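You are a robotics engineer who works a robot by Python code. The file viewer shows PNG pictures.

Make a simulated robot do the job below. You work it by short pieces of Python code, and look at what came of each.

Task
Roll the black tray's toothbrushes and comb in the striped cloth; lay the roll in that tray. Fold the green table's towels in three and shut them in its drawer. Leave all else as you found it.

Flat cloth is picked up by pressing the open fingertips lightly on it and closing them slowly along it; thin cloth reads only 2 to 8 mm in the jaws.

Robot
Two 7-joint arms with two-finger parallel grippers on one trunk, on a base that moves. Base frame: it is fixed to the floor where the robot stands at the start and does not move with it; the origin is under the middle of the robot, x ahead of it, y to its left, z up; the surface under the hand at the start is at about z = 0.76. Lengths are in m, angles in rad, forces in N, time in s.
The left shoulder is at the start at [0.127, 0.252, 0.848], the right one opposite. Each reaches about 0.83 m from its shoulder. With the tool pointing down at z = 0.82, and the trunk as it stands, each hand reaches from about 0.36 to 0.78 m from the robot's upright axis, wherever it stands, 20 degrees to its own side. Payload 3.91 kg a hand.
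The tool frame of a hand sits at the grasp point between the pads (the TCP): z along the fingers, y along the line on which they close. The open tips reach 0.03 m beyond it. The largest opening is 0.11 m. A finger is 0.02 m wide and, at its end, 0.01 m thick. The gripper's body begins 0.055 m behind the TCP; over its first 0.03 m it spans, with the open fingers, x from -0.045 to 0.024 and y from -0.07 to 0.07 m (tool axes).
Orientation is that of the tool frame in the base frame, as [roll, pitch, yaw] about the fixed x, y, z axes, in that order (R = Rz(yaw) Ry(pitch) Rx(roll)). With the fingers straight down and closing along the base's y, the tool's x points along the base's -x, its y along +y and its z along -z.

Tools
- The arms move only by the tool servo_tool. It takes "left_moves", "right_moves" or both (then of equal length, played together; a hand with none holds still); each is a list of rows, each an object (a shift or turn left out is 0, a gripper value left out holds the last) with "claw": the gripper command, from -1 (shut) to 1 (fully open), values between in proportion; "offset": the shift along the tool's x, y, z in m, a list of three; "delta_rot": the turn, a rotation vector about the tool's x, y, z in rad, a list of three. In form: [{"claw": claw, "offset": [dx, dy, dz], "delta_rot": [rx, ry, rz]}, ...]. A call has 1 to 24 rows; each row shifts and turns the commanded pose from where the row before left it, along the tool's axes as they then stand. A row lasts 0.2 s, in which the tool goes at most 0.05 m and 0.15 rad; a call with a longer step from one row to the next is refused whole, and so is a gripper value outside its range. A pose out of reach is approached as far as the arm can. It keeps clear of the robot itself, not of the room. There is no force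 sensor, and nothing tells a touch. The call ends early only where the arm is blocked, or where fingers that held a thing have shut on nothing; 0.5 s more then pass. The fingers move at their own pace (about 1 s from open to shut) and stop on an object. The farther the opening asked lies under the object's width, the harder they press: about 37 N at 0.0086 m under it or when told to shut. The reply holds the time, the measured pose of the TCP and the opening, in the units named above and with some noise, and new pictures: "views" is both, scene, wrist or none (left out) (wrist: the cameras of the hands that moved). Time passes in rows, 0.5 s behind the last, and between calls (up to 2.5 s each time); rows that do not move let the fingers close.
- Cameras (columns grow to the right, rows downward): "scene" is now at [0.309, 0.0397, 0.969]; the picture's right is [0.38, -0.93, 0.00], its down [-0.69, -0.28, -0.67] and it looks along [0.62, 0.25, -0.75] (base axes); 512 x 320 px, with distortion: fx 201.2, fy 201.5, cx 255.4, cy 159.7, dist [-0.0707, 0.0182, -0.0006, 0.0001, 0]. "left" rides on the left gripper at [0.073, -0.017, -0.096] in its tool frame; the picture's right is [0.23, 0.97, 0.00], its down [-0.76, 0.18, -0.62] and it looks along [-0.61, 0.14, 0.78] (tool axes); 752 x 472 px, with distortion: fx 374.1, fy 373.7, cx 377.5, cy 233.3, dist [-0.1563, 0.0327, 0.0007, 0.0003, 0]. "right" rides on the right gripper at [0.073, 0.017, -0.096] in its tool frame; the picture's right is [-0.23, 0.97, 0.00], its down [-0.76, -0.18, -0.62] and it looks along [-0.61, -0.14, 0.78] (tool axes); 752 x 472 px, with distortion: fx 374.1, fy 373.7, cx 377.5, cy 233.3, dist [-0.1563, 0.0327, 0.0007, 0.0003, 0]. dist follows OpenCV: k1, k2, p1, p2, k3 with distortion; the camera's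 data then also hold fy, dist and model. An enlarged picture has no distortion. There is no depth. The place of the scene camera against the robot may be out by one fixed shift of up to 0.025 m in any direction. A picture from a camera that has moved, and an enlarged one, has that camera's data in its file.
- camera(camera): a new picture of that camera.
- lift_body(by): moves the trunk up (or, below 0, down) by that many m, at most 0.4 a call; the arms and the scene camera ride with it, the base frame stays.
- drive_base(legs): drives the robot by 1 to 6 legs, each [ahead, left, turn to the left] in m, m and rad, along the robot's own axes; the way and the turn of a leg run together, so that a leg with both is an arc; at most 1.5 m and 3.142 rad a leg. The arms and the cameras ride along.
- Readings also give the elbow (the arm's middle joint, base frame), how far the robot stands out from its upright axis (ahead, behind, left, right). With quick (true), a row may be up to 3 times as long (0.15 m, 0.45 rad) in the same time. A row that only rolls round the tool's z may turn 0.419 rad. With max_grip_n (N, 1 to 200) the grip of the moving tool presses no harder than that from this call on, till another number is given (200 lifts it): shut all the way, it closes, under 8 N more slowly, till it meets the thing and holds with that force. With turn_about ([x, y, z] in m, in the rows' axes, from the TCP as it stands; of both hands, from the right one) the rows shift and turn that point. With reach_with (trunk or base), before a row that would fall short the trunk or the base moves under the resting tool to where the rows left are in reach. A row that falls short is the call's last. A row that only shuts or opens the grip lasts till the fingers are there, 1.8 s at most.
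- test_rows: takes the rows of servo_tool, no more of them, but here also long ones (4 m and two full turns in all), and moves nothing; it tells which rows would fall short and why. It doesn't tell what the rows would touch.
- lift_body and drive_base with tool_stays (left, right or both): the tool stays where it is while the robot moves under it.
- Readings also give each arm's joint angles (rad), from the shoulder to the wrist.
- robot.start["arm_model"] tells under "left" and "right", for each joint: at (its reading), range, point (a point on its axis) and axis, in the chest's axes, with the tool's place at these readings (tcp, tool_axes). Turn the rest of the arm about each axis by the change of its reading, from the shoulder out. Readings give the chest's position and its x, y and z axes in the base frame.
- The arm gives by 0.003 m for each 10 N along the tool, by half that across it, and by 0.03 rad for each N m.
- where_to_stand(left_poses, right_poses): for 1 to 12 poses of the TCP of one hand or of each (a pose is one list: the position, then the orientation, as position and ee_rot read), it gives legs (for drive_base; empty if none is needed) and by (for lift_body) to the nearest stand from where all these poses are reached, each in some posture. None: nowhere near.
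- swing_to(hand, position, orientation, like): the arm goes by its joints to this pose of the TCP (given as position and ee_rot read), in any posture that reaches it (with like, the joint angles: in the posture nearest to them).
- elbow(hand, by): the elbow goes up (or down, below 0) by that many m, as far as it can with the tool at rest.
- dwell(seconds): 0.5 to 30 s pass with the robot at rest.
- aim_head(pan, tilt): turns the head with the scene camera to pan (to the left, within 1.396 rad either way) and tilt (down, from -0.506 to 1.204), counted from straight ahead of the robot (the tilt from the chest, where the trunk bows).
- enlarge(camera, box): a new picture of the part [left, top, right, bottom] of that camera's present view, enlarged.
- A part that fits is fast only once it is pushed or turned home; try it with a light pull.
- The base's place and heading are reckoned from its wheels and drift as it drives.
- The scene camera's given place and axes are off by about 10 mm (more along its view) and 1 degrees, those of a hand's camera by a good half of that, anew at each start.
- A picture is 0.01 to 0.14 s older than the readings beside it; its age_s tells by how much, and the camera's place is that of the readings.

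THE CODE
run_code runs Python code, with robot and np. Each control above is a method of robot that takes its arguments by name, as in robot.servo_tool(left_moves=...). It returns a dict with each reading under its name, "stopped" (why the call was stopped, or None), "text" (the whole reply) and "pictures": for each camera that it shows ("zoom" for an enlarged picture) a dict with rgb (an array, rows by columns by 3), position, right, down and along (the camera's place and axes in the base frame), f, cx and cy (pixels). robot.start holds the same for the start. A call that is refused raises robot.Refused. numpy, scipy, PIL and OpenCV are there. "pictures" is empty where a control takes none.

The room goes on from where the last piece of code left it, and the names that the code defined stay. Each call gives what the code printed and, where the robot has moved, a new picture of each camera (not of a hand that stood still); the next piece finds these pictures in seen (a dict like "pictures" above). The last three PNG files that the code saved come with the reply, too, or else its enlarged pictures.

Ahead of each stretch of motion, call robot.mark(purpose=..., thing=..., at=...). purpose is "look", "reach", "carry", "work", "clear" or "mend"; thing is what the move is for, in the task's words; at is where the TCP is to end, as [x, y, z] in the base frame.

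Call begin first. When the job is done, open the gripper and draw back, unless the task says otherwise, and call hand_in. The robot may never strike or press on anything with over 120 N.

Request:
begin()

```text
The code runs in /workdir/runs/start0.
t: 0.0
left_position: [0.4191, 0.3863, 0.8786]
left_ee_rot: [-3.14, 0.009, -3.136]
left_opening: 0.11
left_joint angles: [0.754, 2.051, 0.445, 2.032, 2.189, -1.689, 0.621]
left_elbow: [0.1558, 0.5411, 1.013]
right_position: [0.5685, -0.0296, 0.8945]
right_ee_rot: [3.138, 0.009, 3.137]
right_opening: 0.11
right_joint angles: [2.78, 0.201, -1.487, 1.297, -1.196, 1.836, -1.97]
right_elbow: [0.426, -0.2888, 0.9917]
trunk travel left (down, up): [-0.116, 0.398]
robot x, y, heading: [0.0029, -0.0, 0.002]
stands out: [0.62, 0.32, 0.62, 0.36]
chest position: [0.1126, 0.0, 0.8617]
chest axes: [[0.7194, 0.0, -0.6946], [0.0, 1.0, 0.0], [0.6946, 0.0, 0.7194]]
head pan, tilt: [0.386, 0.841]
at 0 s; pictures: scene, right, left
```

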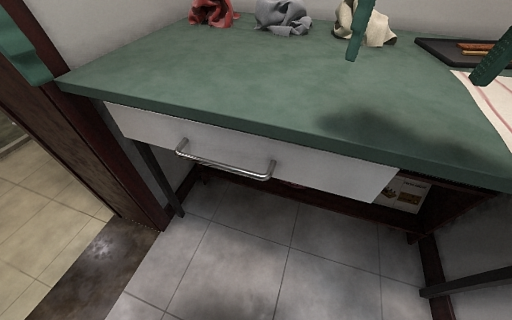

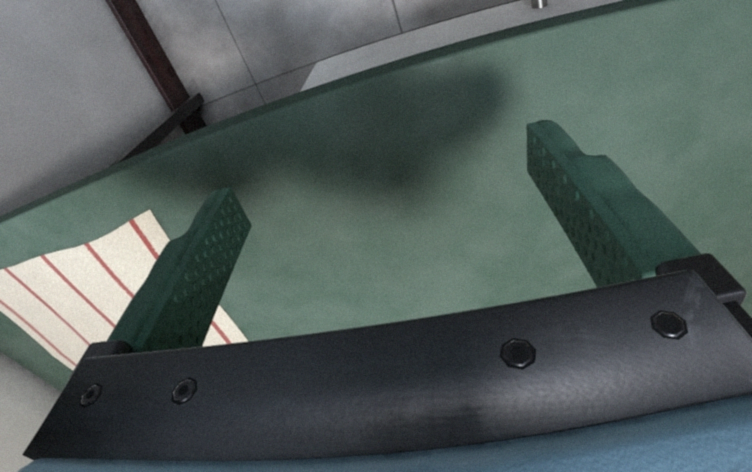

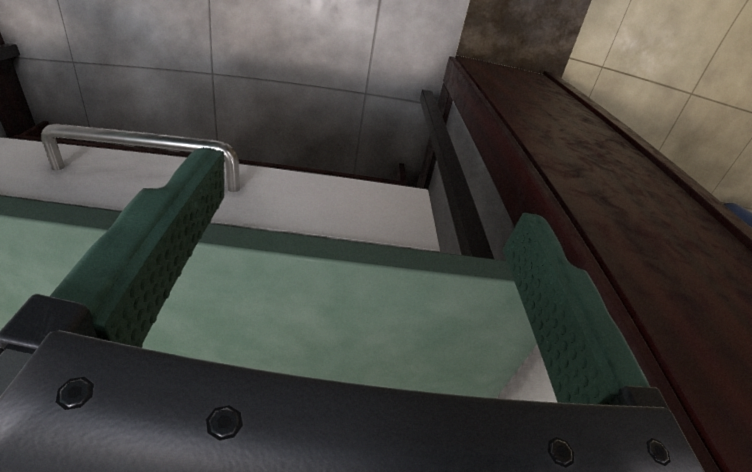

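```python
import json
for k,v in robot.start.items():
    if k not in ('pictures','text'): print(k, v)
for k,v in robot.start['pictures'].items():
    print(k,{a:(b if a!='rgb' else b.shape) for a,b in v.items()})
print([m for m in dir(robot) if not m.startswith('_')])
r=robot.enlarge(camera='scene',box=[170,0,400,100])
r=robot.enlarge(camera='scene',box=[380,0,512,160])
```

```text
stopped None
t 0.0
left_position [0.4191, 0.3863, 0.8786]
left_ee_rot [-3.14, 0.009, -3.136]
left_opening 0.11
left_joint angles [0.754, 2.051, 0.445, 2.032, 2.189, -1.689, 0.621]
left_elbow [0.1558, 0.5411, 1.013]
right_position [0.5685, -0.0296, 0.8945]
right_ee_rot [3.138, 0.009, 3.137]
right_opening 0.11
right_joint angles [2.78, 0.201, -1.487, 1.297, -1.196, 1.836, -1.97]
right_elbow [0.426, -0.2888, 0.9917]
trunk travel left (down, up) [-0.116, 0.398]
robot x, y, heading [0.0029, -0.0, 0.002]
stands out [0.62, 0.32, 0.62, 0.36]
chest position [0.1126, 0.0, 0.8617]
chest axes [[0.7194, 0.0, -0.6946], [0.0, 1.0, 0.0], [0.6946, 0.0, 0.7194]]
head pan, tilt [0.386, 0.841]
arm_model {'left': {'at': [0.75451, 2.05094, 0.44523, 2.03209, 2.18899, -1.68965, 0.62116], 'range': [[-1.15192, 2.96706], [-0.40143, 2.56563], [-2.56563, 2.56563], [0.03491, 2.51327], [-2.86234, 2.86234], [-2.00713, 2.00713], [-3.00197, 3.00197]], 'point': [[0.02, 0.182, 0.0], [0.02, 0.252, 0.0], [-0.0116, 0.3406, 0.0336], [-0.0734, 0.5412, 0.1389], [-0.0279, 0.5061, 0.2241], [0.0756, 0.3864, 0.3605], [0.1141, 0.3863, 0.3213]], 'axis': [[0.0, -1.0, 0.0], [0.7286, 0.0, 0.6849], [0.3163, -0.887, -0.3365], [0.8621, 0.4168, -0.2882], [-0.4953, 0.5729, -0.653], [-0.4124, -0.8167, -0.4036], [-0.7005, 0.001, 0.7137]], 'slides': [False, False, False, False, False, False, False], 'tcp': [0.2086, 0.3862, 0.2249], 'tool_axes': [[-0.7137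, -0.006, -0.7005], [-0.0036, 1.0, -0.0049], [0.7005, -0.001, -0.7137]]}, 'right': {'at': [2.77961, 0.20019, -1.48737, 1.29713, -1.19573, 1.83521, -1.97065], 'range': [[-1.15192, 2.96706], [-0.40143, 2.56563], [-2.56563, 2.56563], [0.03491, 2.51327], [-2.86234, 2.86234], [-2.00713, 2.00713], [-3.00197, 3.00197]], 'point': [[0.02, -0.182, 0.0], [0.02, -0.252, 0.0], [0.0547, -0.2719, 0.0915], [0.1353, -0.2889, 0.3115], [0.1539, -0.2154, 0.3809], [0.1719, -0.0302, 0.4758], [0.2104, -0.0301, 0.4366]], 'axis': [[0.0, -1.0, 0.0], [0.9352, 0.0, -0.3542], [0.3471, -0.1988, 0.9165], [-0.9378, -0.0817, 0.3374], [0.0863, 0.8865, 0.4546], [-0.6564, 0.3938, -0.6434], [0.7008, 0.0027, -0.7133]], 'slides': [False, False, False, False, False, False, False], 'tcp': [0.3051, -0.0297, 0.3403], 'tool_axes': [[-0.7133, 0.0049, -0.7008], [0.0016, 1.0, 0.0054], [0.7008, 0.0027, -0.7133]]}}
scene {'position': array([0.309 , 0.0397, 0.969 ]), 'right': array([ 0.3767, -0.9264,  0.    ]), 'down': array([-0.6906, -0.2808, -0.6665]), 'along': array([ 0.6174,  0.251 , -0.7455]), 'f': 201.2, 'cx': 255.4, 'cy': 159.7, 'fy': 201.5, 'dist': array([-0.0707,  0.0182, -0.0006,  0.0001,  0.    ]), 'model': 'radial', 'age_s': 0.021, 'rgb': (320, 512, 3)}
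right {'position': array([ 0.4945, -0.0124,  0.9897]), 'right': array([0.2318, 0.9727, 0.0045]), 'down': array([ 0.7555, -0.1829,  0.6291]), 'along': array([ 0.6128, -0.1425, -0.7773]), 'f': 374.1, 'cx': 377.5, 'cy': 233.3, 'fy': 373.7, 'dist': array([-0.1563,  0.0327,  0.0007,  0.0003,  0.    ]), 'model': 'radial', 'age_s': 0.033, 'rgb': (472, 752, 3)}
left {'position': array([0.3457, 0.3691, 0.9737]), 'right': array([-0.2331,  0.9725, -0.003 ]), 'down': array([0.7555, 0.183 , 0.629 ]), 'along': array([ 0.6122,  0.1443, -0.7774]), 'f': 374.1, 'cx': 377.5, 'cy': 233.3, 'fy': 373.7, 'dist': array([-0.1563,  0.0327,  0.0007,  0.0003,  0.    ]), 'model': 'radial', 'age_s': 0.022, 'rgb': (472, 752, 3)}
['Refused', 'start']
at 0 s; pictures: 002_zoom.png, 003_zoom.png
```

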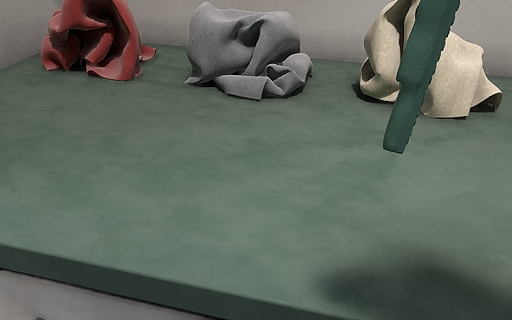

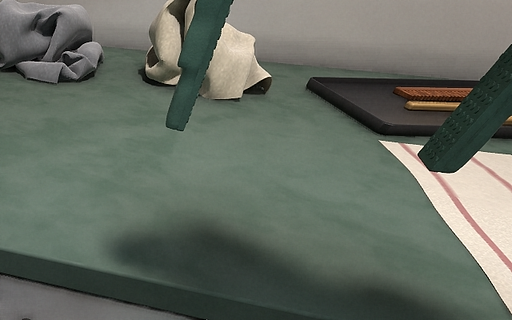

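```python
robot.mark(purpose='look',thing='green table',at=[0.5685,-0.03,0.8945])
r=robot.aim_head(pan=-0.4,tilt=0.55)
print(r['text'])
from PIL import Image
P0=r['pictures']['scene']
Image.fromarray(P0['rgb']).resize((1536,960),Image.LANCZOS).save('a.png')
```

```text
t: 1.5
left_position: [0.4191, 0.3863, 0.8786]
left_ee_rot: [-3.14, 0.009, -3.136]
left_opening: 0.11
left_joint angles: [0.754, 2.051, 0.445, 2.032, 2.189, -1.689, 0.621]
left_elbow: [0.1558, 0.5411, 1.013]
right_position: [0.5685, -0.0295, 0.8945]
right_ee_rot: [3.138, 0.009, 3.137]
right_opening: 0.11
right_joint angles: [2.78, 0.201, -1.487, 1.297, -1.196, 1.836, -1.97]
right_elbow: [0.426, -0.2888, 0.9917]
trunk travel left (down, up): [-0.116, 0.398]
robot x, y, heading: [0.0029, -0.0, 0.002]
stands out: [0.62, 0.32, 0.62, 0.36]
chest position: [0.1126, 0.0, 0.8617]
chest axes: [[0.7194, 0.0, -0.6946], [0.0, 1.0, 0.0], [0.6946, 0.0, 0.7194]]
head pan, tilt: [-0.4, 0.552]
at 2 s; pictures: scene, a.png
```

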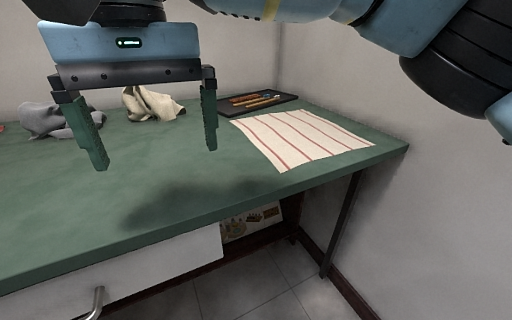

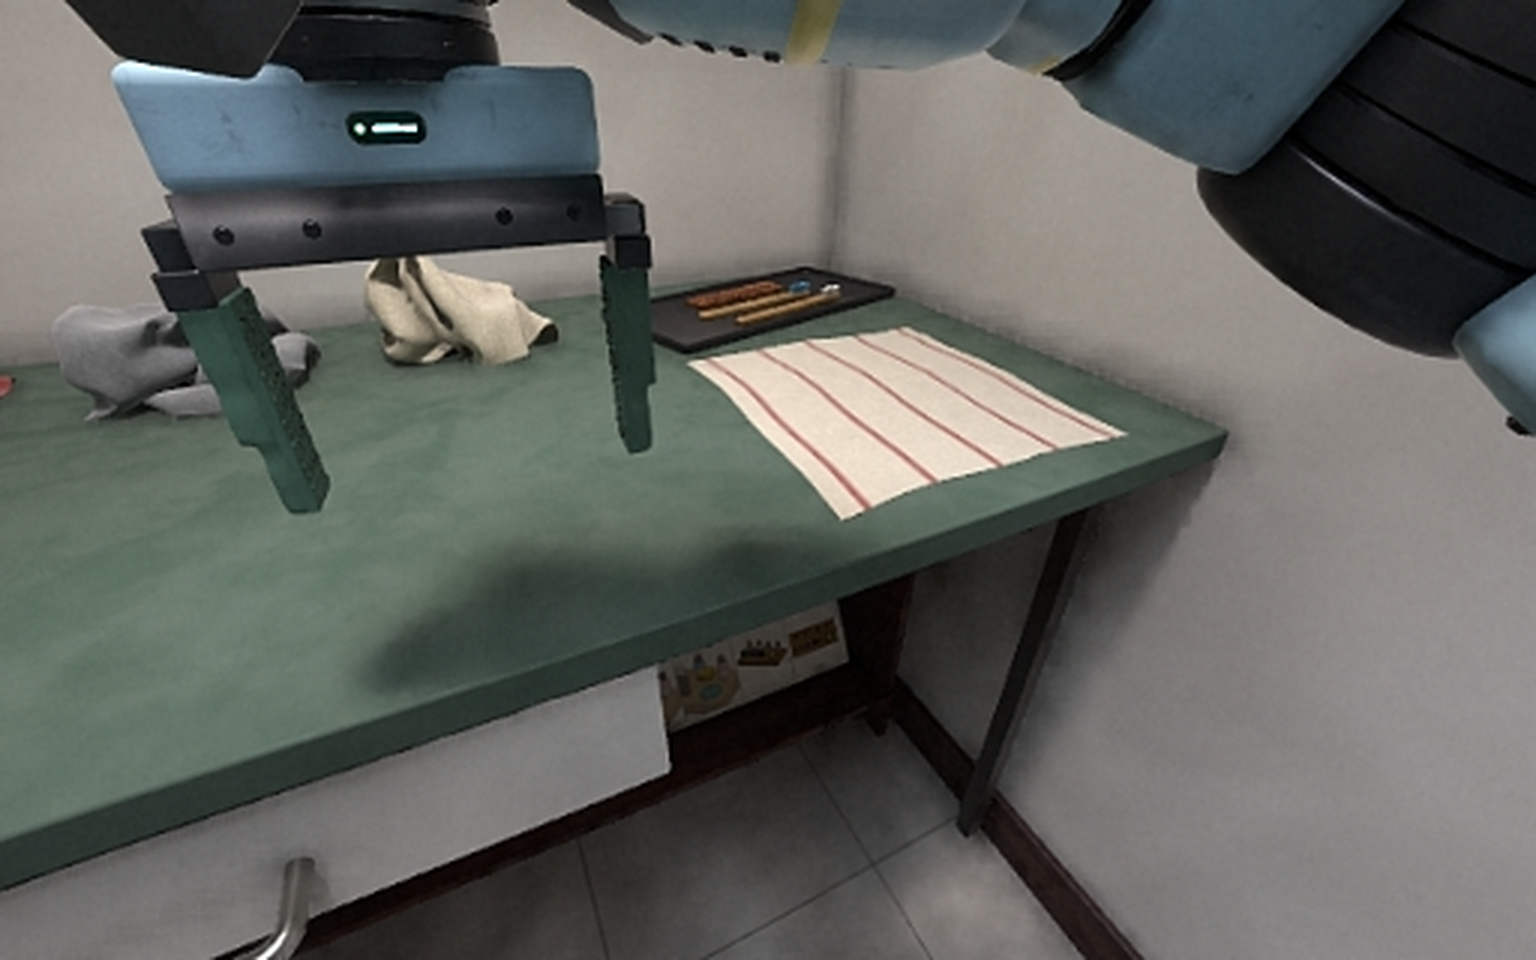

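```python
import cv2
from scipy.spatial.transform import Rotation as Rot
np.set_printoptions(precision=4,suppress=True,linewidth=160)
def ray(P,u,v):
    if 'dist' in P and P.get('dist') is not None and np.any(np.array(P['dist'])!=0):
        K=np.array([[P['f'],0,P['cx']],[0,P.get('fy',P['f']),P['cy']],[0,0,1.]])
        p=cv2.undistortPointsIter(np.array([[[u,v]]],float),K,np.array(P['dist'],float),None,None,(cv2.TERM_CRITERIA_COUNT|cv2.TERM_CRITERIA_EPS,100,1e-9))[0,0]
    else:
        p=[(u-P['cx'])/P['f'],(v-P['cy'])/P.get('fy',P['f'])]
    d=np.array(P['right'])*p[0]+np.array(P['down'])*p[1]+np.array(P['along'])
    return np.array(P['position'],float),d/np.linalg.norm(d)
def onz(P,u,v,z=0.76):
    o,d=ray(P,u,v); return o+d*(z-o[2])/d[2]
def proj(P,X):
    X=np.atleast_2d(np.array(X,float))-np.array(P['position'])
    c=np.stack([X@np.array(P['right']),X@np.array(P['down']),X@np.array(P['along'])],1)
    x=c[:,0]/c[:,2];y=c[:,1]/c[:,2]
    if P.get('dist') is not None:
        k1,k2,p1,p2,k3=P['dist'];r2=x*x+y*y;rad=1+k1*r2+k2*r2*r2+k3*r2**3
        x,y=x*rad+2*p1*x*y+p2*(r2+2*x*x),y*rad+p1*(r2+2*y*y)+2*p2*x*y
    return np.stack([x*P['f']+P['cx'],y*P.get('fy',P['f'])+P['cy']],1)
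def tri(*obs):
    A=np.zeros((3,3));b=np.zeros(3);rs=[]
    for P,u,v in obs:
        o,d=ray(P,u,v);M=np.eye(3)-np.outer(d,d);A+=M;b+=M@o;rs.append((o,M))
    X=np.linalg.solve(A,b)
    return X,[round(float(np.linalg.norm(M@(X-o))),4) for o,M in rs]
S0=robot.start['pictures']['scene'];R0=robot.start['pictures']['right'];L0=robot.start['pictures']['left']
for n,(u,v) in dict(cloth_nl=(843,519),cloth_nr=(1126,434),cloth_fr=(906,328),cloth_fl=(688,363),tabNR=(1228,432),tabfront=(0,840),tray_nl=(686,348),tray_nr=(893,290),tray_fr=(806,268),corner=(845,275)).items():
    print(n,onz(P0,u/3-0.33,v/3-0.33))
for n,(u,v) in dict(tabNL=(55,80),tabFL=(185,18),front=(511,177),red=(212,26),grey=(285,35),cream=(370,45),trayFL=(416,39),trayNL=(449,66),cl=(450,71)).items():
    print(n,onz(S0,u,v))
print(tri((P0,843/3-.33,519/3-.33),(R0,150,209)))
print('handle',tri((S0,177,150),(L0,232,148)),tri((S0,267,177),(L0,46,130)))
print('handle root',tri((S0,186,139),(L0,234,189)),tri((S0,273,162),(L0,56,168)))
z=robot.enlarge(camera='scene',box=[200,75,320,135]);Z0=z['pictures']['zoom']
z=robot.enlarge(camera='scene',box=[215,90,415,200]);Z1=z['pictures']['zoom']
```

```text
cloth_nl [ 0.6207 -0.2305  0.76  ]
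cloth_nr [ 0.6356 -0.5301  0.76  ]
cloth_fr [ 0.9688 -0.5188  0.76  ]
cloth_fl [ 0.955  -0.2179  0.76  ]
tabNR [ 0.6009 -0.6251  0.76  ]
tabfront [0.554  0.1909 0.76  ]
tray_nl [ 1.0045 -0.23    0.76  ]
tray_nr [ 1.1445 -0.6136  0.76  ]
tray_fr [ 1.3396 -0.5543  0.76  ]
corner [ 1.2642 -0.593   0.76  ]
tabNL [0.5372 0.6468 0.76  ]
tabFL [1.1055 0.6812 0.76  ]
front [ 0.585 -0.229  0.76 ]
red [1.0358 0.5088 0.76  ]
grey [1.031  0.2275 0.76  ]
cream [ 1.054  -0.0391  0.76  ]
trayFL [ 1.1964 -0.1889  0.76  ]
trayNL [ 0.9839 -0.2408  0.76  ]
cl [ 0.9484 -0.2351  0.76  ]
(array([ 0.6055, -0.2193,  0.7698]), [0.0031, 0.0031])
handle (array([0.5034, 0.2819, 0.695 ]), [0.0011, 0.0011]) (array([0.5201, 0.1013, 0.6849]), [0.0048, 0.0048])
handle root (array([0.5399, 0.2851, 0.6957]), [0.0043, 0.0043]) (array([0.558 , 0.1027, 0.6865]), [0.0061, 0.0061])
at 2 s; pictures: 006_zoom.png, 007_zoom.png
```

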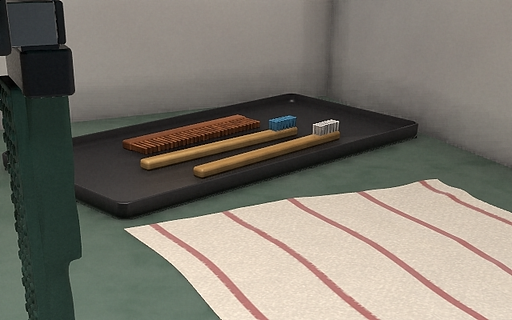

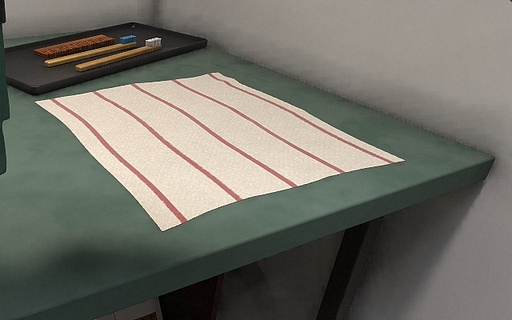

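```python
dn=[np.pi,0,np.pi]
def pose(p,yaw=0,tilt=0):
    return list(map(float,p))+[float(np.pi),0.0,float(np.pi+yaw)]
for name,kw in dict(
  r_tray=dict(right_poses=[pose([1.08,-0.39,0.79],np.pi/2),pose([0.65,-0.39,0.79],np.pi/2)]),
  r_tray2=dict(right_poses=[pose([1.08,-0.39,0.79],-np.pi/2),pose([0.65,-0.39,0.79],-np.pi/2)]),
  both=dict(right_poses=[pose([1.08,-0.46,0.79],np.pi/2),pose([0.62,-0.46,0.79],np.pi/2)],left_poses=[pose([1.08,-0.29,0.79],-np.pi/2),pose([0.62,-0.29,0.79],-np.pi/2)]),
  far=dict(right_poses=[pose([1.05,0.0,0.85],0)],left_poses=[pose([1.05,0.5,0.85],0)]),
  high=dict(right_poses=[pose([0.6,-0.2,1.5],0)]),
  ).items():
    try:
        r=robot.where_to_stand(**kw);print(name,r['text'])
    except Exception as e: print(name,e)
```

```text
r_tray legs: [[0.45, 0.075, 0.0], [0.0, 0.0, 0.524]]
by: 0.2
r_tray2 legs: [[0.45, 0.075, 0.0], [0.0, 0.0, 0.524]]
by: 0.2
both legs: None
by: None
far legs: [[0.45, 0.15, 0.0]]
by: 0.1
high legs: None
by: None
at 2 s; pictures: scene
```

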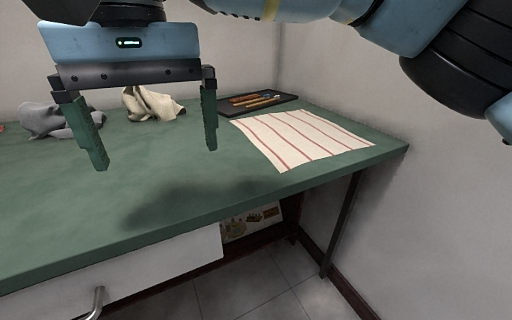

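```python
robot.mark(purpose='look',thing='black tray',at=[0.5685,-0.03,1.09])
r=robot.lift_body(by=0.2)
print(r['text'])
P1=robot.camera(camera='scene')['pictures']['scene']
print({a:b for a,b in P1.items() if a!='rgb'})
Image.fromarray(P1['rgb']).resize((1536,960),Image.LANCZOS).save('a.png')
```

```text
t: 4.5
left_position: [0.4193, 0.3858, 1.0776]
left_ee_rot: [3.141, 0.007, -3.138]
left_opening: 0.11
left_joint angles: [0.401, 2.183, 0.447, 1.894, 2.21, -1.571, 0.522]
left_elbow: [0.1389, 0.5171, 1.2481]
right_position: [0.5693, -0.0294, 1.0937]
right_ee_rot: [3.138, 0.007, 3.135]
right_opening: 0.11
right_joint angles: [2.452, 0.096, -1.319, 1.045, -1.435, 1.957, -2.121]
right_elbow: [0.394, -0.255, 1.1632]
trunk travel left (down, up): [-0.316, 0.198]
robot x, y, heading: [0.003, -0.0, 0.002]
stands out: [0.62, 0.31, 0.6, 0.33]
chest position: [0.0615, 0.0002, 1.0644]
chest axes: [[0.8409, -0.0001, -0.5412], [0.0, 1.0, -0.0001], [0.5412, 0.0001, 0.8409]]
head pan, tilt: [-0.4, 0.552]
{'position': array([ 0.2553, -0.0481,  1.2228]), 'right': array([-0.3898, -0.9209,  0.0001]), 'down': array([-0.4823,  0.204 , -0.8519]), 'along': array([ 0.7845, -0.3321, -0.5237]), 'f': 201.2, 'cx': 255.4, 'cy': 159.7, 'fy': 201.5, 'dist': array([-0.0707,  0.0182, -0.0006,  0.0001,  0.    ]), 'model': 'radial', 'age_s': 0.032}
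at 4 s; pictures: scene, right, left, a.png
```

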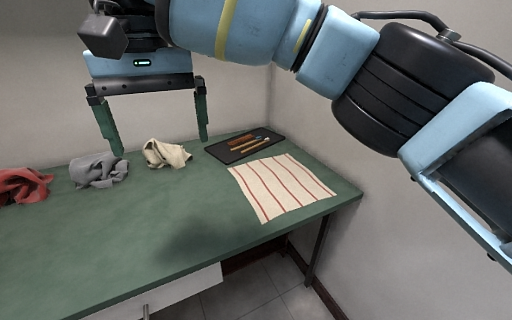

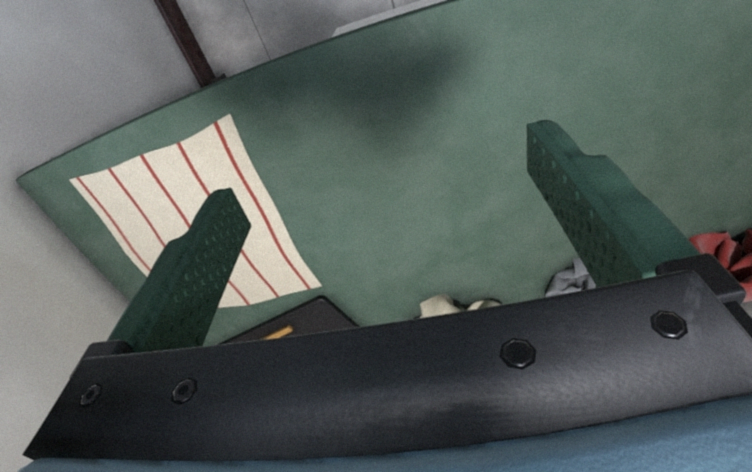

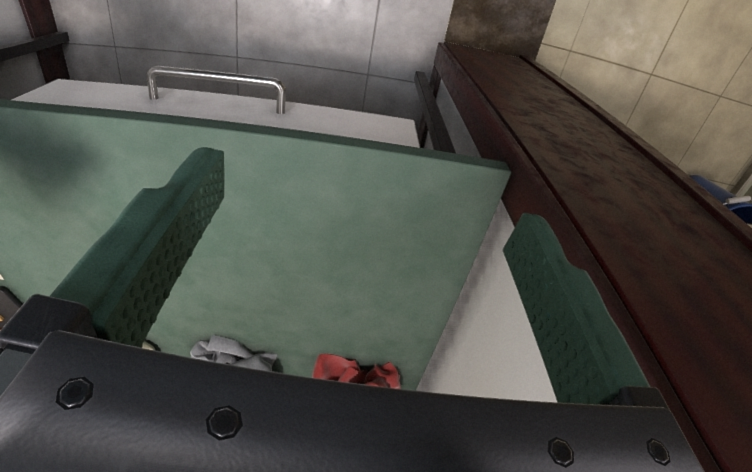

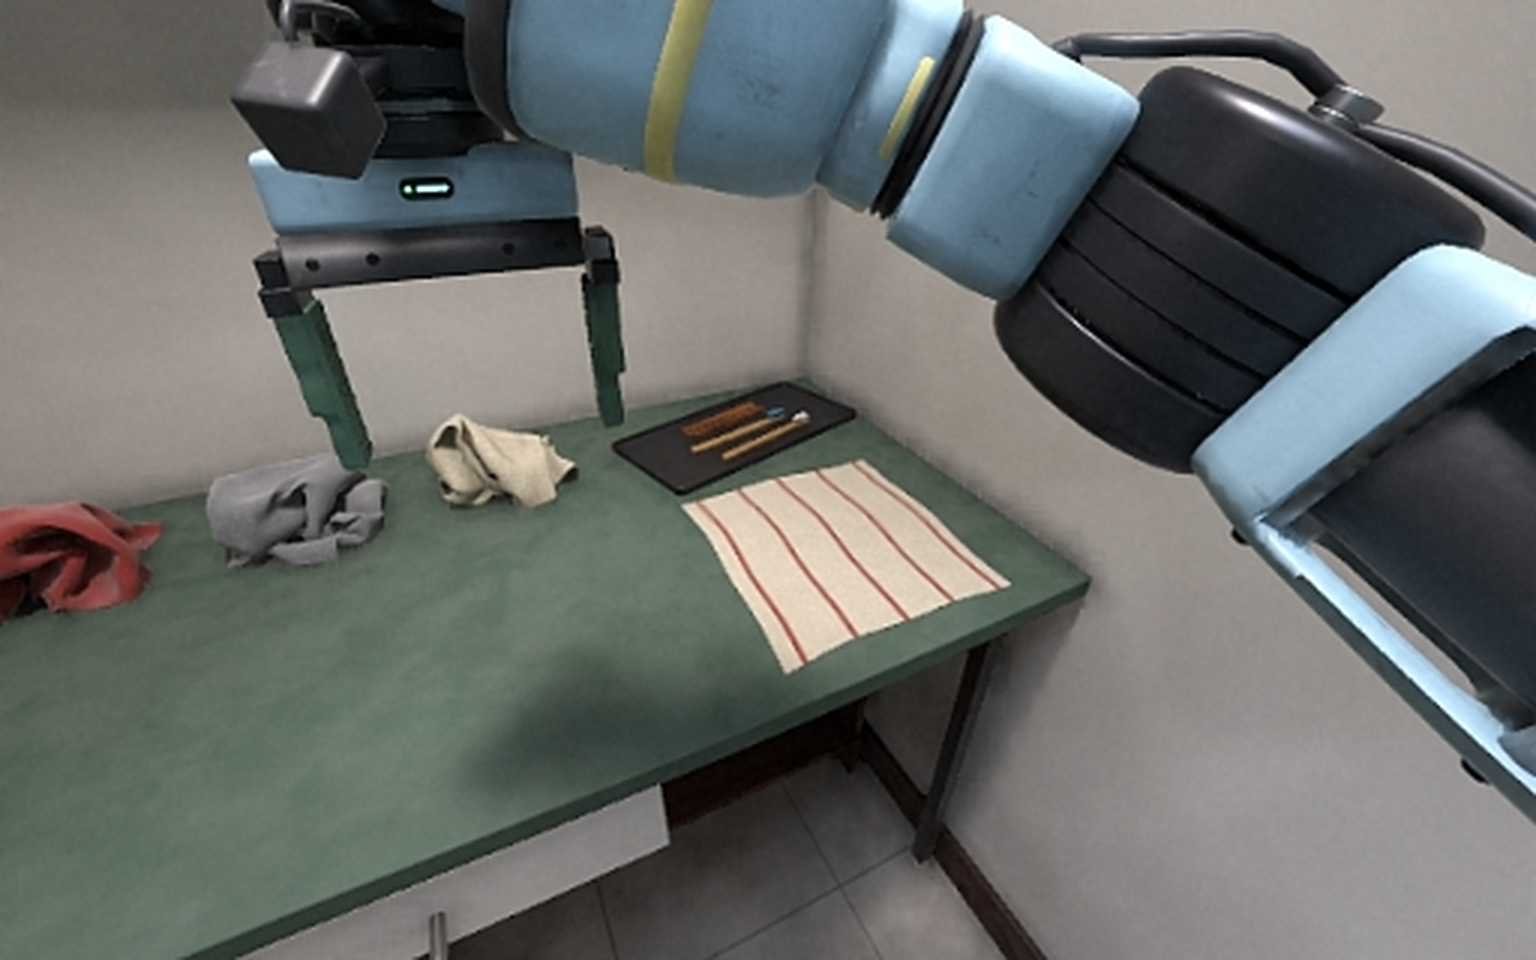

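```python
R1=seen['right'];L1=seen['left']
Z2=robot.enlarge(camera='scene',box=[198,110,294,170])['pictures']['zoom']
Z3=robot.enlarge(camera='scene',box=[215,140,375,240])['pictures']['zoom']
def s3(u,v): return (u/3-.33,v/3-.33)
print('cloth nl',tri((R0,150,209),(R1,230,114)),tri((P0,*s3(843,519)),(P1,*s3(787,672))),tri((R1,230,114),(P1,*s3(787,672))))
print('cloth nr',tri((P0,*s3(1126,434)),(P1,*s3(1012,585))),tri((R1,69,179),(P1,*s3(1012,585))))
print('cloth fl',tri((P0,*s3(688,363)),(P1,*s3(681,506))),tri((R1,321,287),(P1,*s3(681,506))))
print('cloth fr',tri((P0,*s3(906,328)),(P1,*s3(863,459))))
print('tab nr',tri((P0,*s3(1228,432)),(P1,*s3(1090,577))),tri((R1,17,178),(P1,*s3(1090,577))))
print('handle',tri((L0,232,148),(L1,279,82)),tri((L0,46,130),(L1,152,70)))
print('handle root',tri((L0,234,189),(L1,281,112)),tri((L0,56,168),(L1,154,98)))
print('drawer bottom L',tri((L0,428,189),(L1,414,119)))
for n,uv in dict(nl=(230,114),nr=(69,179),fl=(321,287),tabnr=(17,178),tf=(480,0),traynl=(322,297)).items(): print(n,onz(R1,*uv))
for n,uv in dict(tabNL=(509,171),tf=(0,107),tl=(415,390),red=(355,370),grey=(235,355)).items(): print(n,onz(L1,*uv))
```

```text
cloth nl (array([ 0.6073, -0.2193,  0.7648]), [0.001, 0.001]) (array([ 0.597 , -0.2142,  0.7806]), [0.0015, 0.0015]) (array([ 0.6072, -0.2173,  0.7686]), [0.0003, 0.0003])
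cloth nr (array([ 0.6112, -0.4929,  0.7787]), [0.0003, 0.0003]) (array([ 0.628 , -0.5137,  0.7554]), [0.0019, 0.0019])
cloth fl (array([ 0.8991, -0.2007,  0.782 ]), [0.002, 0.002]) (array([ 0.8994, -0.1991,  0.7828]), [0.0005, 0.0005])
cloth fr (array([ 0.9232, -0.4862,  0.7769]), [0.0006, 0.0006])
tab nr (array([ 0.5851, -0.5883,  0.7758]), [0.0018, 0.0018]) (array([ 0.6011, -0.6101,  0.7534]), [0.0035, 0.0035])
handle (array([0.5169, 0.2743, 0.6731]), [0.0006, 0.0006]) (array([0.5231, 0.1054, 0.6914]), [0.0017, 0.0017])
handle root (array([0.5525, 0.2819, 0.686 ]), [0.001, 0.001]) (array([0.5615, 0.1062, 0.6935]), [0.0015, 0.0015])
drawer bottom L (array([0.5419, 0.4711, 0.6325]), [0.0002, 0.0002])
nl [ 0.6094 -0.2212  0.76  ]
nr [ 0.6258 -0.5056  0.76  ]
fl [ 0.9225 -0.2102  0.76  ]
tabnr [ 0.5982 -0.5952  0.76  ]
tf [0.5557 0.0842 0.76  ]
traynl [ 0.9468 -0.2168  0.76  ]
tabNL [0.5317 0.585  0.76  ]
tf [ 0.5792 -0.0763  0.76  ]
tl [1.09   0.6315 0.76  ]
red [1.0361 0.4843 0.76  ]
grey [1.0477 0.2368 0.76  ]
at 4 s; pictures: 017_zoom.png, 018_zoom.png
```

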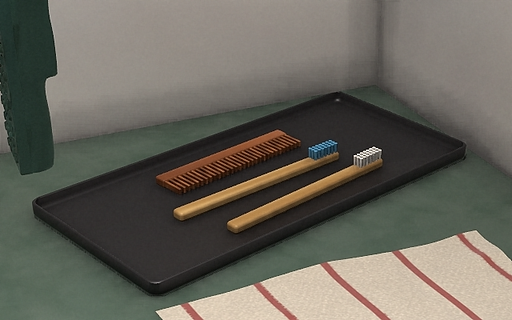

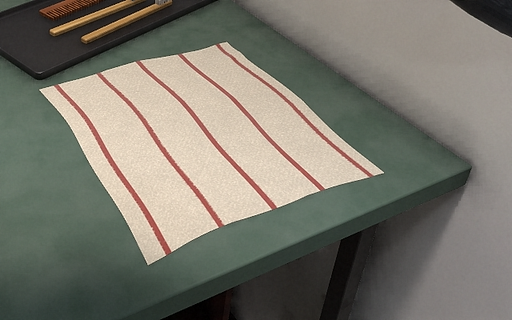

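```python
robot.mark(purpose='look',thing='room under the green table',at=[0.569,-0.03,1.094])
r=robot.aim_head(pan=0.0,tilt=1.2)
P2=r['pictures']['scene']
print({a:b for a,b in P2.items() if a!='rgb'})
Image.fromarray(P2['rgb']).resize((1536,960),Image.LANCZOS).save('a.png')
print('leg R foot',onz(P0,*s3(968,835),0),onz(P1,*s3(922,862),0))
print('shelf foot',onz(P0,*s3(880,735),0),onz(P1,*s3(850,772),0))
print('wall base',onz(P0,*s3(1090,960),0),onz(P1,*s3(1010,960),0))
print('left leg',onz(S0,180,217,0),'door frame',onz(S0,163,231,0),onz(S0,118,215,0))
for n,uv in dict(tray_nl=(155,289),tray_fl=(33,200),tray_fr=(338,92),tray_nr=(466,145),b1a=(233,225),b1b=(380,163),b2a=(180,212),b2b=(335,155),ca=(165,183),cb=(290,136)).items(): print(n,onz(Z2,*uv,0.773))
```

```text
{'position': array([0.2118, 0.0001, 1.1576]), 'right': array([ 0.0011, -1.    ,  0.    ]), 'down': array([-0.9313, -0.001 , -0.3642]), 'along': array([ 0.3642,  0.0004, -0.9313]), 'f': 201.2, 'cx': 255.4, 'cy': 159.7, 'fy': 201.5, 'dist': array([-0.0707,  0.0182, -0.0006,  0.0001,  0.    ]), 'model': 'radial', 'age_s': 0.035}
leg R foot [ 0.6711 -0.5538  0.    ] [ 0.6706 -0.5496  0.    ]
shelf foot [ 0.8941 -0.5214  0.    ] [ 0.8946 -0.5156  0.    ]
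wall base [ 0.4541 -0.5993  0.    ] [ 0.4699 -0.5937  0.    ]
left leg [0.5924 0.5794 0.    ] door frame [0.4955 0.6138 0.    ] [0.4684 0.8964 0.    ]
tray_nl [ 0.942  -0.2108  0.773 ]
tray_fl [ 1.1269 -0.151   0.773 ]
tray_fr [ 1.2493 -0.5065  0.773 ]
tray_nr [ 1.0761 -0.5669  0.773 ]
b1a [ 1.014  -0.3007  0.773 ]
b1b [ 1.073  -0.4707  0.773 ]
b2a [ 1.0541 -0.2657  0.773 ]
b2b [ 1.1058 -0.4383  0.773 ]
ca [ 1.1129 -0.2694  0.773 ]
cb [ 1.1635 -0.4146  0.773 ]
at 6 s; pictures: scene, a.png
```

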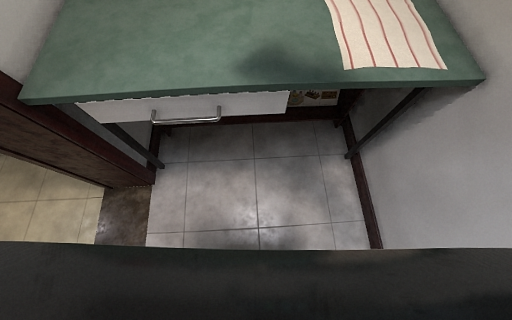

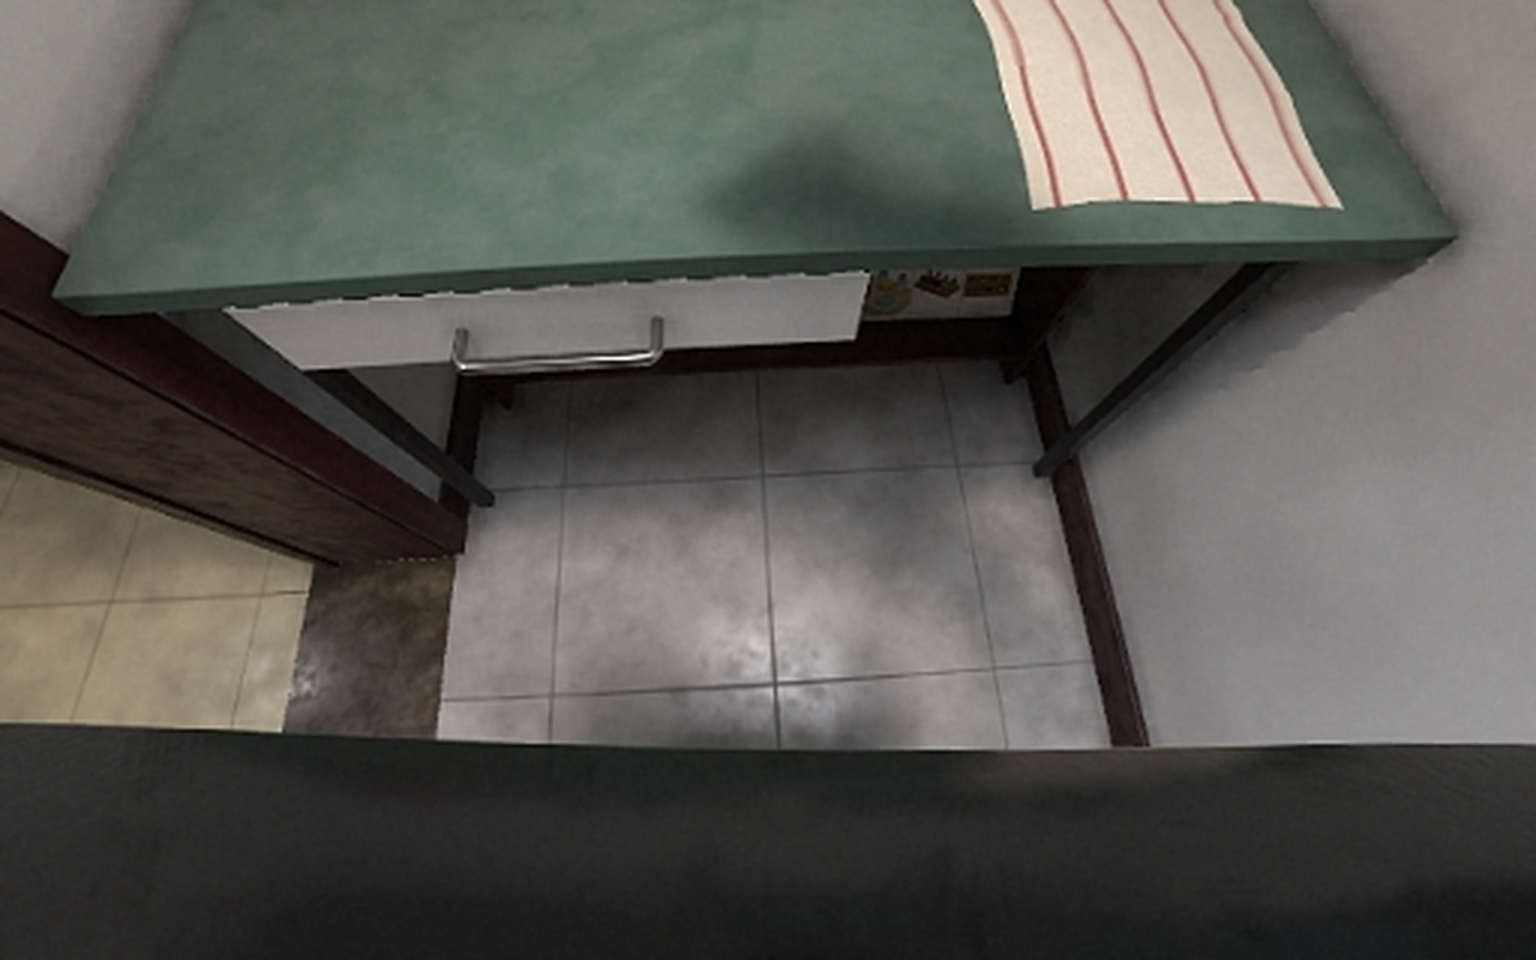

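```python
import time
AM=robot.start['arm_model']
def fk_chest(side,q):
    m=AM[side];R=np.eye(3);t=np.zeros(3);pts=[];axs=[]
    for i in range(7):
        p=np.array(m['point'][i]);a=np.array(m['axis'][i]);a=a/np.linalg.norm(a)
        pts.append(R@p+t);axs.append(R@a)
        Ri=Rot.from_rotvec(a*(q[i]-m['at'][i])).as_matrix()
        t=R@(p-Ri@p)+t;R=R@Ri
    return R@np.array(m['tcp'])+t,R@np.array(m['tool_axes']).T,np.array(pts),np.array(axs)
def chest_of(r): return np.array(r['chest position']),np.array(r['chest axes']).T
def fk(side,q,ch):
    p,R,pts,axs=fk_chest(side,q);c,C=ch
    return C@p+c,C@R,pts@C.T+c,axs@C.T
for s in('left','right'):
    p,R,pts,axs=fk(s,r[s+'_joint angles'],chest_of(r))
    print(s,p,r[s+'_position'],Rot.from_matrix(R).as_euler('xyz'),pts[3],r[s+'_elbow']);print(pts)
t=robot.test_rows(right_moves=[{'offset':[-0.1,-0.3,0.25],'delta_rot':[0,0,1.57]}])
print(t['text']);print([k for k in t])
t=robot.test_rows(right_moves=[{'offset':[-0.1,-0.3,0.25],'delta_rot':[0,0,-1.57]}])
print(t['text'])
t=robot.test_rows(right_moves=[{'offset':[-0.4,-0.3,0.25],'delta_rot':[0,0,-1.57]}])
print(t['text'])
```

```text
left [0.4186 0.3857 1.0782] [0.4193, 0.3857, 1.0784] [ 3.1415  0.0059 -3.138 ] [0.1389 0.5169 1.248 ] [0.1389, 0.5171, 1.2481]
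[[0.0783 0.182  1.0536]
 [0.0783 0.252  1.0536]
 [0.0879 0.3338 1.1102]
 [0.1389 0.5169 1.248 ]
 [0.2361 0.4892 1.2667]
 [0.4175 0.3856 1.2682]
 [0.4179 0.3856 1.2132]]
right [ 0.5693 -0.0301  1.0945] [0.569, -0.0298, 1.0944] [3.1388 0.0081 3.1356] [ 0.394 -0.255  1.163] [0.394, -0.255, 1.1632]
[[ 0.0783 -0.182   1.0536]
 [ 0.0783 -0.252   1.0536]
 [ 0.1729 -0.2616  1.084 ]
 [ 0.394  -0.255   1.163 ]
 [ 0.4662 -0.1948  1.2046]
 [ 0.5677 -0.0306  1.2845]
 [ 0.5681 -0.0305  1.2296]]
every row is in reach
['stopped', 'text', 'every row is in reach', 'pictures']
right hand would fall short: row 1 (row 1: joint 7 at its end (1 is at the shoulder); short by 0.222 m and 0.873 rad; another posture of the arm reaches the last pose; with reach_with the robot looks for a place from which the rows are in reach)
right hand would fall short: row 1 (row 1: joint 7 at its end (1 is at the shoulder); short by 0.413 m and 1.152 rad; no clear posture reaches the last pose from here; it does with the base 0.3 m ahead and 0.0 to the left; with reach_with the robot looks for a place from which the rows are in reach)
at 6 s; pictures: scene
```

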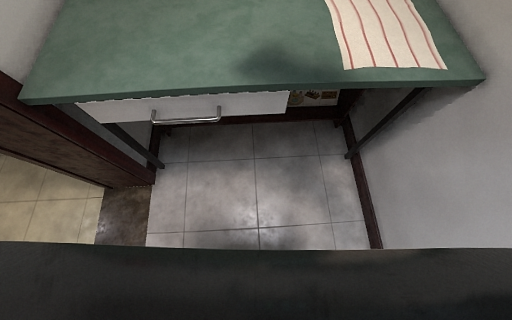

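```python
for x in (0.9,1.0,1.1,1.2,1.35,1.5):
    try: print(x,robot.where_to_stand(right_poses=[pose([x,-0.3,0.8],-np.pi/2)])['text'].replace('\n',' '))
    except Exception as e: print(e)
from scipy.optimize import least_squares
RNG={s:np.array(AM[s]['range']) for s in AM}
def toolR(cam_az,tilt_vec=(0,0,0)):
    # fingers down, tool x (camera side) at azimuth cam_az, then turned by a rotation vector in base axes
    x=np.array([np.cos(cam_az),np.sin(cam_az),0]);z=np.array([0,0,-1.]);R=np.stack([x,np.cross(z,x),z],1)
    return Rot.from_rotvec(tilt_vec).as_matrix()@R
def chest_at(bx,by,h,lift=0.2):
    pit=np.interp(lift,[-0.116,0,0.2,0.398],[0.88,0.768,0.572,0.38]);cx=-0.119+0.333*np.sin(pit)
    Rz=Rot.from_euler('z',h).as_matrix()
    return np.array([bx,by,0])+Rz@np.array([cx,0,0.8617+lift*1.013]),Rz@Rot.from_euler('y',pit).as_matrix()
def dik(side,q,ch,p,R,it=60,k=0.05):
    q=np.array(q,float);lo,hi=RNG[side].T;mid=(lo+hi)/2;half=(hi-lo)/2
    for _ in range(it):
        pc,Rc,pts,axs=fk(side,q,ch)
        e=np.r_[p-pc,0.3*Rot.from_matrix(R@Rc.T).as_rotvec()]
        J=np.r_[np.cross(axs,pc-pts).T,0.3*axs.T]
        Jp=J.T@np.linalg.inv(J@J.T+1e-4*np.eye(6));u=(q-mid)/half
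        dq=Jp@e+(np.eye(7)-Jp@J)@(-k*u**7)
        m=np.abs(dq).max()
        if m>0.3:dq*=0.3/m
        q=np.clip(q+dq,lo+0.02,hi-0.02)
        if np.linalg.norm(e)<2e-4 and _>2:break
    pc,Rc,pts,axs=fk(side,q,ch)
    return q,np.linalg.norm(p-pc),np.linalg.norm(Rot.from_matrix(R@Rc.T).as_rotvec()),pts
print(chest_at(0,0,0,0.2),chest_of(r))
for (u,v) in [(768,745),(440,735),(1140,745),(768,680),(768,370)]: print(onz(P2,*s3(u,v),0))
for n,uv in dict(NL=(53,296),NR=(1457,237),mid=(768,247),cnl=(1033,210),cnr=(1344,208),left=(190,2),right=(1305,2)).items(): print(n,onz(P2,*s3(*uv),0.76))
print('drawer',tri((P2,*s3(302,370)),(L1,414,119)),tri((P2,*s3(856,339)),(P1,*s3(668,845))))
print('handle',tri((P2,*s3(462,330)),(L1,281,112)),tri((P2,*s3(657,320)),(L1,154,98)))
```

```text
0.9 legs: [[0.3, 0.0, 0.0]] by: -0.1
1.0 legs: [[0.45, 0.0, 0.0]] by: 0.0
1.1 legs: [[0.525, 0.0, 0.0]] by: 0.0
1.2 legs: [[0.525, -0.075, 0.0], [0.0, 0.0, 0.524]] by: 0.1
1.35 legs: None by: None
1.5 legs: None by: None
(array([0.0613, 0.    , 1.0643]), array([[ 0.8408,  0.    ,  0.5413],
       [ 0.    ,  1.    ,  0.    ],
       [-0.5413,  0.    ,  0.8408]])) (array([0.0615, 0.    , 1.0644]), array([[ 0.8409,  0.    ,  0.5411],
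       [ 0.    ,  1.    ,  0.    ],
       [-0.5411,  0.    ,  0.8409]]))
[ 0.1591 -0.0014  0.    ]
[ 0.1669  0.5946 -0.    ]
[ 0.1492 -0.6767  0.    ]
[ 0.2708 -0.0013  0.    ]
[ 0.9268 -0.0009  0.    ]
NL [0.5376 0.6213 0.76  ]
NR [ 0.6048 -0.6278  0.76  ]
mid [ 0.5778 -0.0002  0.76  ]
cnl [ 0.6235 -0.2345  0.76  ]
cnr [ 0.6372 -0.5328  0.76  ]
left [0.947  0.6554 0.76  ]
right [ 0.9469 -0.6072  0.76  ]
drawer (array([0.5301, 0.468 , 0.6549]), [0.0035, 0.0035]) (array([ 0.5182, -0.0745,  0.7163]), [0.0031, 0.0031])
handle (array([0.5463, 0.2855, 0.6944]), [0.003, 0.003]) (array([0.5632, 0.1042, 0.6844]), [0.0035, 0.0035])
at 6 s; pictures: scene
```

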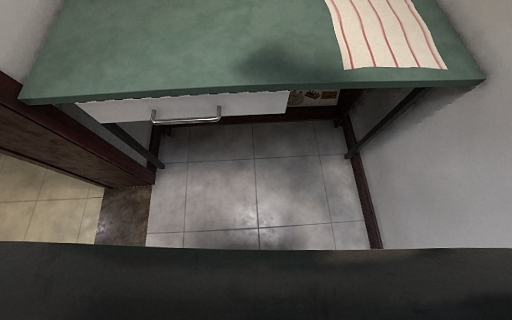

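```python
qL=np.array(r['left_joint angles']);qR=np.array(r['right_joint angles'])
def slerp(Ra,Rb,s): return Rot.from_rotvec(Rot.from_matrix(Rb@Ra.T).as_rotvec()*s).as_matrix()@Ra
def simpath(side,q,ch,wps,n=10,pr=True):
    out=[]
    for p,R in wps:
        p0,R0,_,_=fk(side,q,ch);ymin=9;ymax=-9;em=0
        for s in np.linspace(0,1,n+1)[1:]:
            q,e,er,pts=dik(side,q,ch,p0+(np.array(p)-p0)*s,slerp(R0,R,s));ymin=min(ymin,pts[3][1]);ymax=max(ymax,pts[3][1]);em=max(em,e,er*0.2)
        if pr: print(side[0],np.round(p,3),'q',np.round(q,2),'err %.3f'%em,'elb',np.round(pts[3],2),'y %.2f..%.2f'%(ymin,ymax))
    return q
D=np.radians
def rollR(cam_az,out,pitch,yaw=0):
    R=toolR(cam_az,(out,0,0));R=Rot.from_rotvec((0,pitch,0)).as_matrix()@R
    return Rot.from_rotvec((0,0,yaw)).as_matrix()@R
ch=chest_at(0.38,-0.02,D(15))
q=simpath('right',qR,ch,[([0.8,-0.1,0.95],toolR(D(93))),([0.77,-0.25,0.79],toolR(D(93))),([0.74,0.08,0.79],toolR(D(93))),([1.114,-0.33,0.87],toolR(D(109))),([1.114,-0.33,0.795],toolR(D(109))),([0.82,-0.03,0.795],toolR(D(93)))])
for bx in (0.38,):
  ch=chest_at(bx,0,0)
  print('roll')
  for sep,out in((0.065,D(20)),):
    simpath('right',q,ch,[([0.8,-sep,0.8],rollR(D(90),out,D(a))) for a in (0,30,45,0,-45,-55)])
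    simpath('left',qL,ch,[([0.8,sep,0.8],rollR(D(90),-out,D(a))) for a in (0,30,45,0,-45,-55)])
```

```text
r [ 0.8  -0.1   0.95] q [ 2.45  0.86 -1.61  2.27 -1.29  1.59  0.05] err 0.000 elb [ 0.8  -0.41  1.13] y -0.41..-0.20
r [ 0.77 -0.25  0.79] q [ 1.89  1.43 -1.62  2.49 -1.83  1.42 -0.27] err 0.003 elb [ 0.68 -0.54  1.03] y -0.54..-0.42
r [0.74 0.08 0.79] q [ 1.95  0.25 -1.62  2.   -1.78  1.56  0.4 ] err 0.002 elb [ 0.85 -0.21  0.99] y -0.52..-0.21
r [ 1.114 -0.33   0.87 ] q [ 2.16  0.85 -1.58  0.92 -1.57  1.58 -1.57] err 0.000 elb [ 0.81 -0.4   1.06] y -0.44..-0.26
r [ 1.114 -0.33   0.795] q [ 2.03  0.83 -1.6   0.89 -1.56  1.44 -1.58] err 0.000 elb [ 0.82 -0.4   1.03] y -0.40..-0.40
r [ 0.82  -0.03   0.795] q [ 2.02  0.63 -1.65  2.09 -1.73  1.49  0.11] err 0.000 elb [ 0.84 -0.34  1.02] y -0.44..-0.34
roll
r [ 0.8   -0.065  0.8  ] q [ 1.93  0.66 -1.57  2.1  -1.74  1.2  -0.13] err 0.000 elb [ 0.73 -0.43  0.99] y -0.43..-0.43
r [ 0.8   -0.065  0.8  ] q [ 1.87  0.56 -1.51  1.74 -1.2   1.39 -0.36] err 0.000 elb [ 0.75 -0.4   0.98] y -0.43..-0.40
r [ 0.8   -0.065  0.8  ] q [ 1.85  0.49 -1.53  1.55 -0.98  1.52 -0.43] err 0.000 elb [ 0.75 -0.38  0.97] y -0.40..-0.38
r [ 0.8   -0.065  0.8  ] q [ 1.98  0.65 -1.63  2.1  -1.72  1.15 -0.12] err 0.000 elb [ 0.74 -0.43  1.01] y -0.43..-0.39
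r [ 0.8   -0.065  0.8  ] q [ 1.86  0.65 -1.82  2.44 -2.84  1.35  0.26] err 0.008 elb [ 0.73 -0.43  0.97] y -0.44..-0.43
r [ 0.8   -0.065  0.8  ] q [ 2.43  0.21 -2.5   2.46 -2.84  1.42  1.03] err 0.044 elb [ 0.78 -0.3   1.12] y -0.43..-0.30
l [0.8   0.065 0.8  ] q [-0.85  2.55  1.16  2.1   1.54 -0.88 -0.09] err 0.001 elb [0.75 0.42 1.08] y 0.42..0.52
l [0.8   0.065 0.8  ] q [-1.01  2.55  1.29  1.74  2.16 -1.18 -0.48] err 0.024 elb [0.75 0.41 1.04] y 0.41..0.42
l [0.8   0.065 0.8  ] q [-1.1   2.55  1.33  1.56  2.35 -1.38 -0.54] err 0.047 elb [0.75 0.41 1.02] y 0.41..0.42
l [0.8   0.065 0.8  ] q [-0.85  2.55  1.16  2.1   1.54 -0.88 -0.09] err 0.001 elb [0.75 0.42 1.08] y 0.42..0.42
l [0.8   0.065 0.8  ] q [-1.02  2.55  1.07  2.44  0.26 -1.29  0.5 ] err 0.010 elb [0.75 0.42 1.03] y 0.42..0.42
l [0.8   0.065 0.8  ] q [-1.11  2.55  1.03  2.45  0.01 -1.43  0.49] err 0.018 elb [0.74 0.42 1.01] y 0.42..0.42
at 6 s; pictures: none, as the robot has not moved
```

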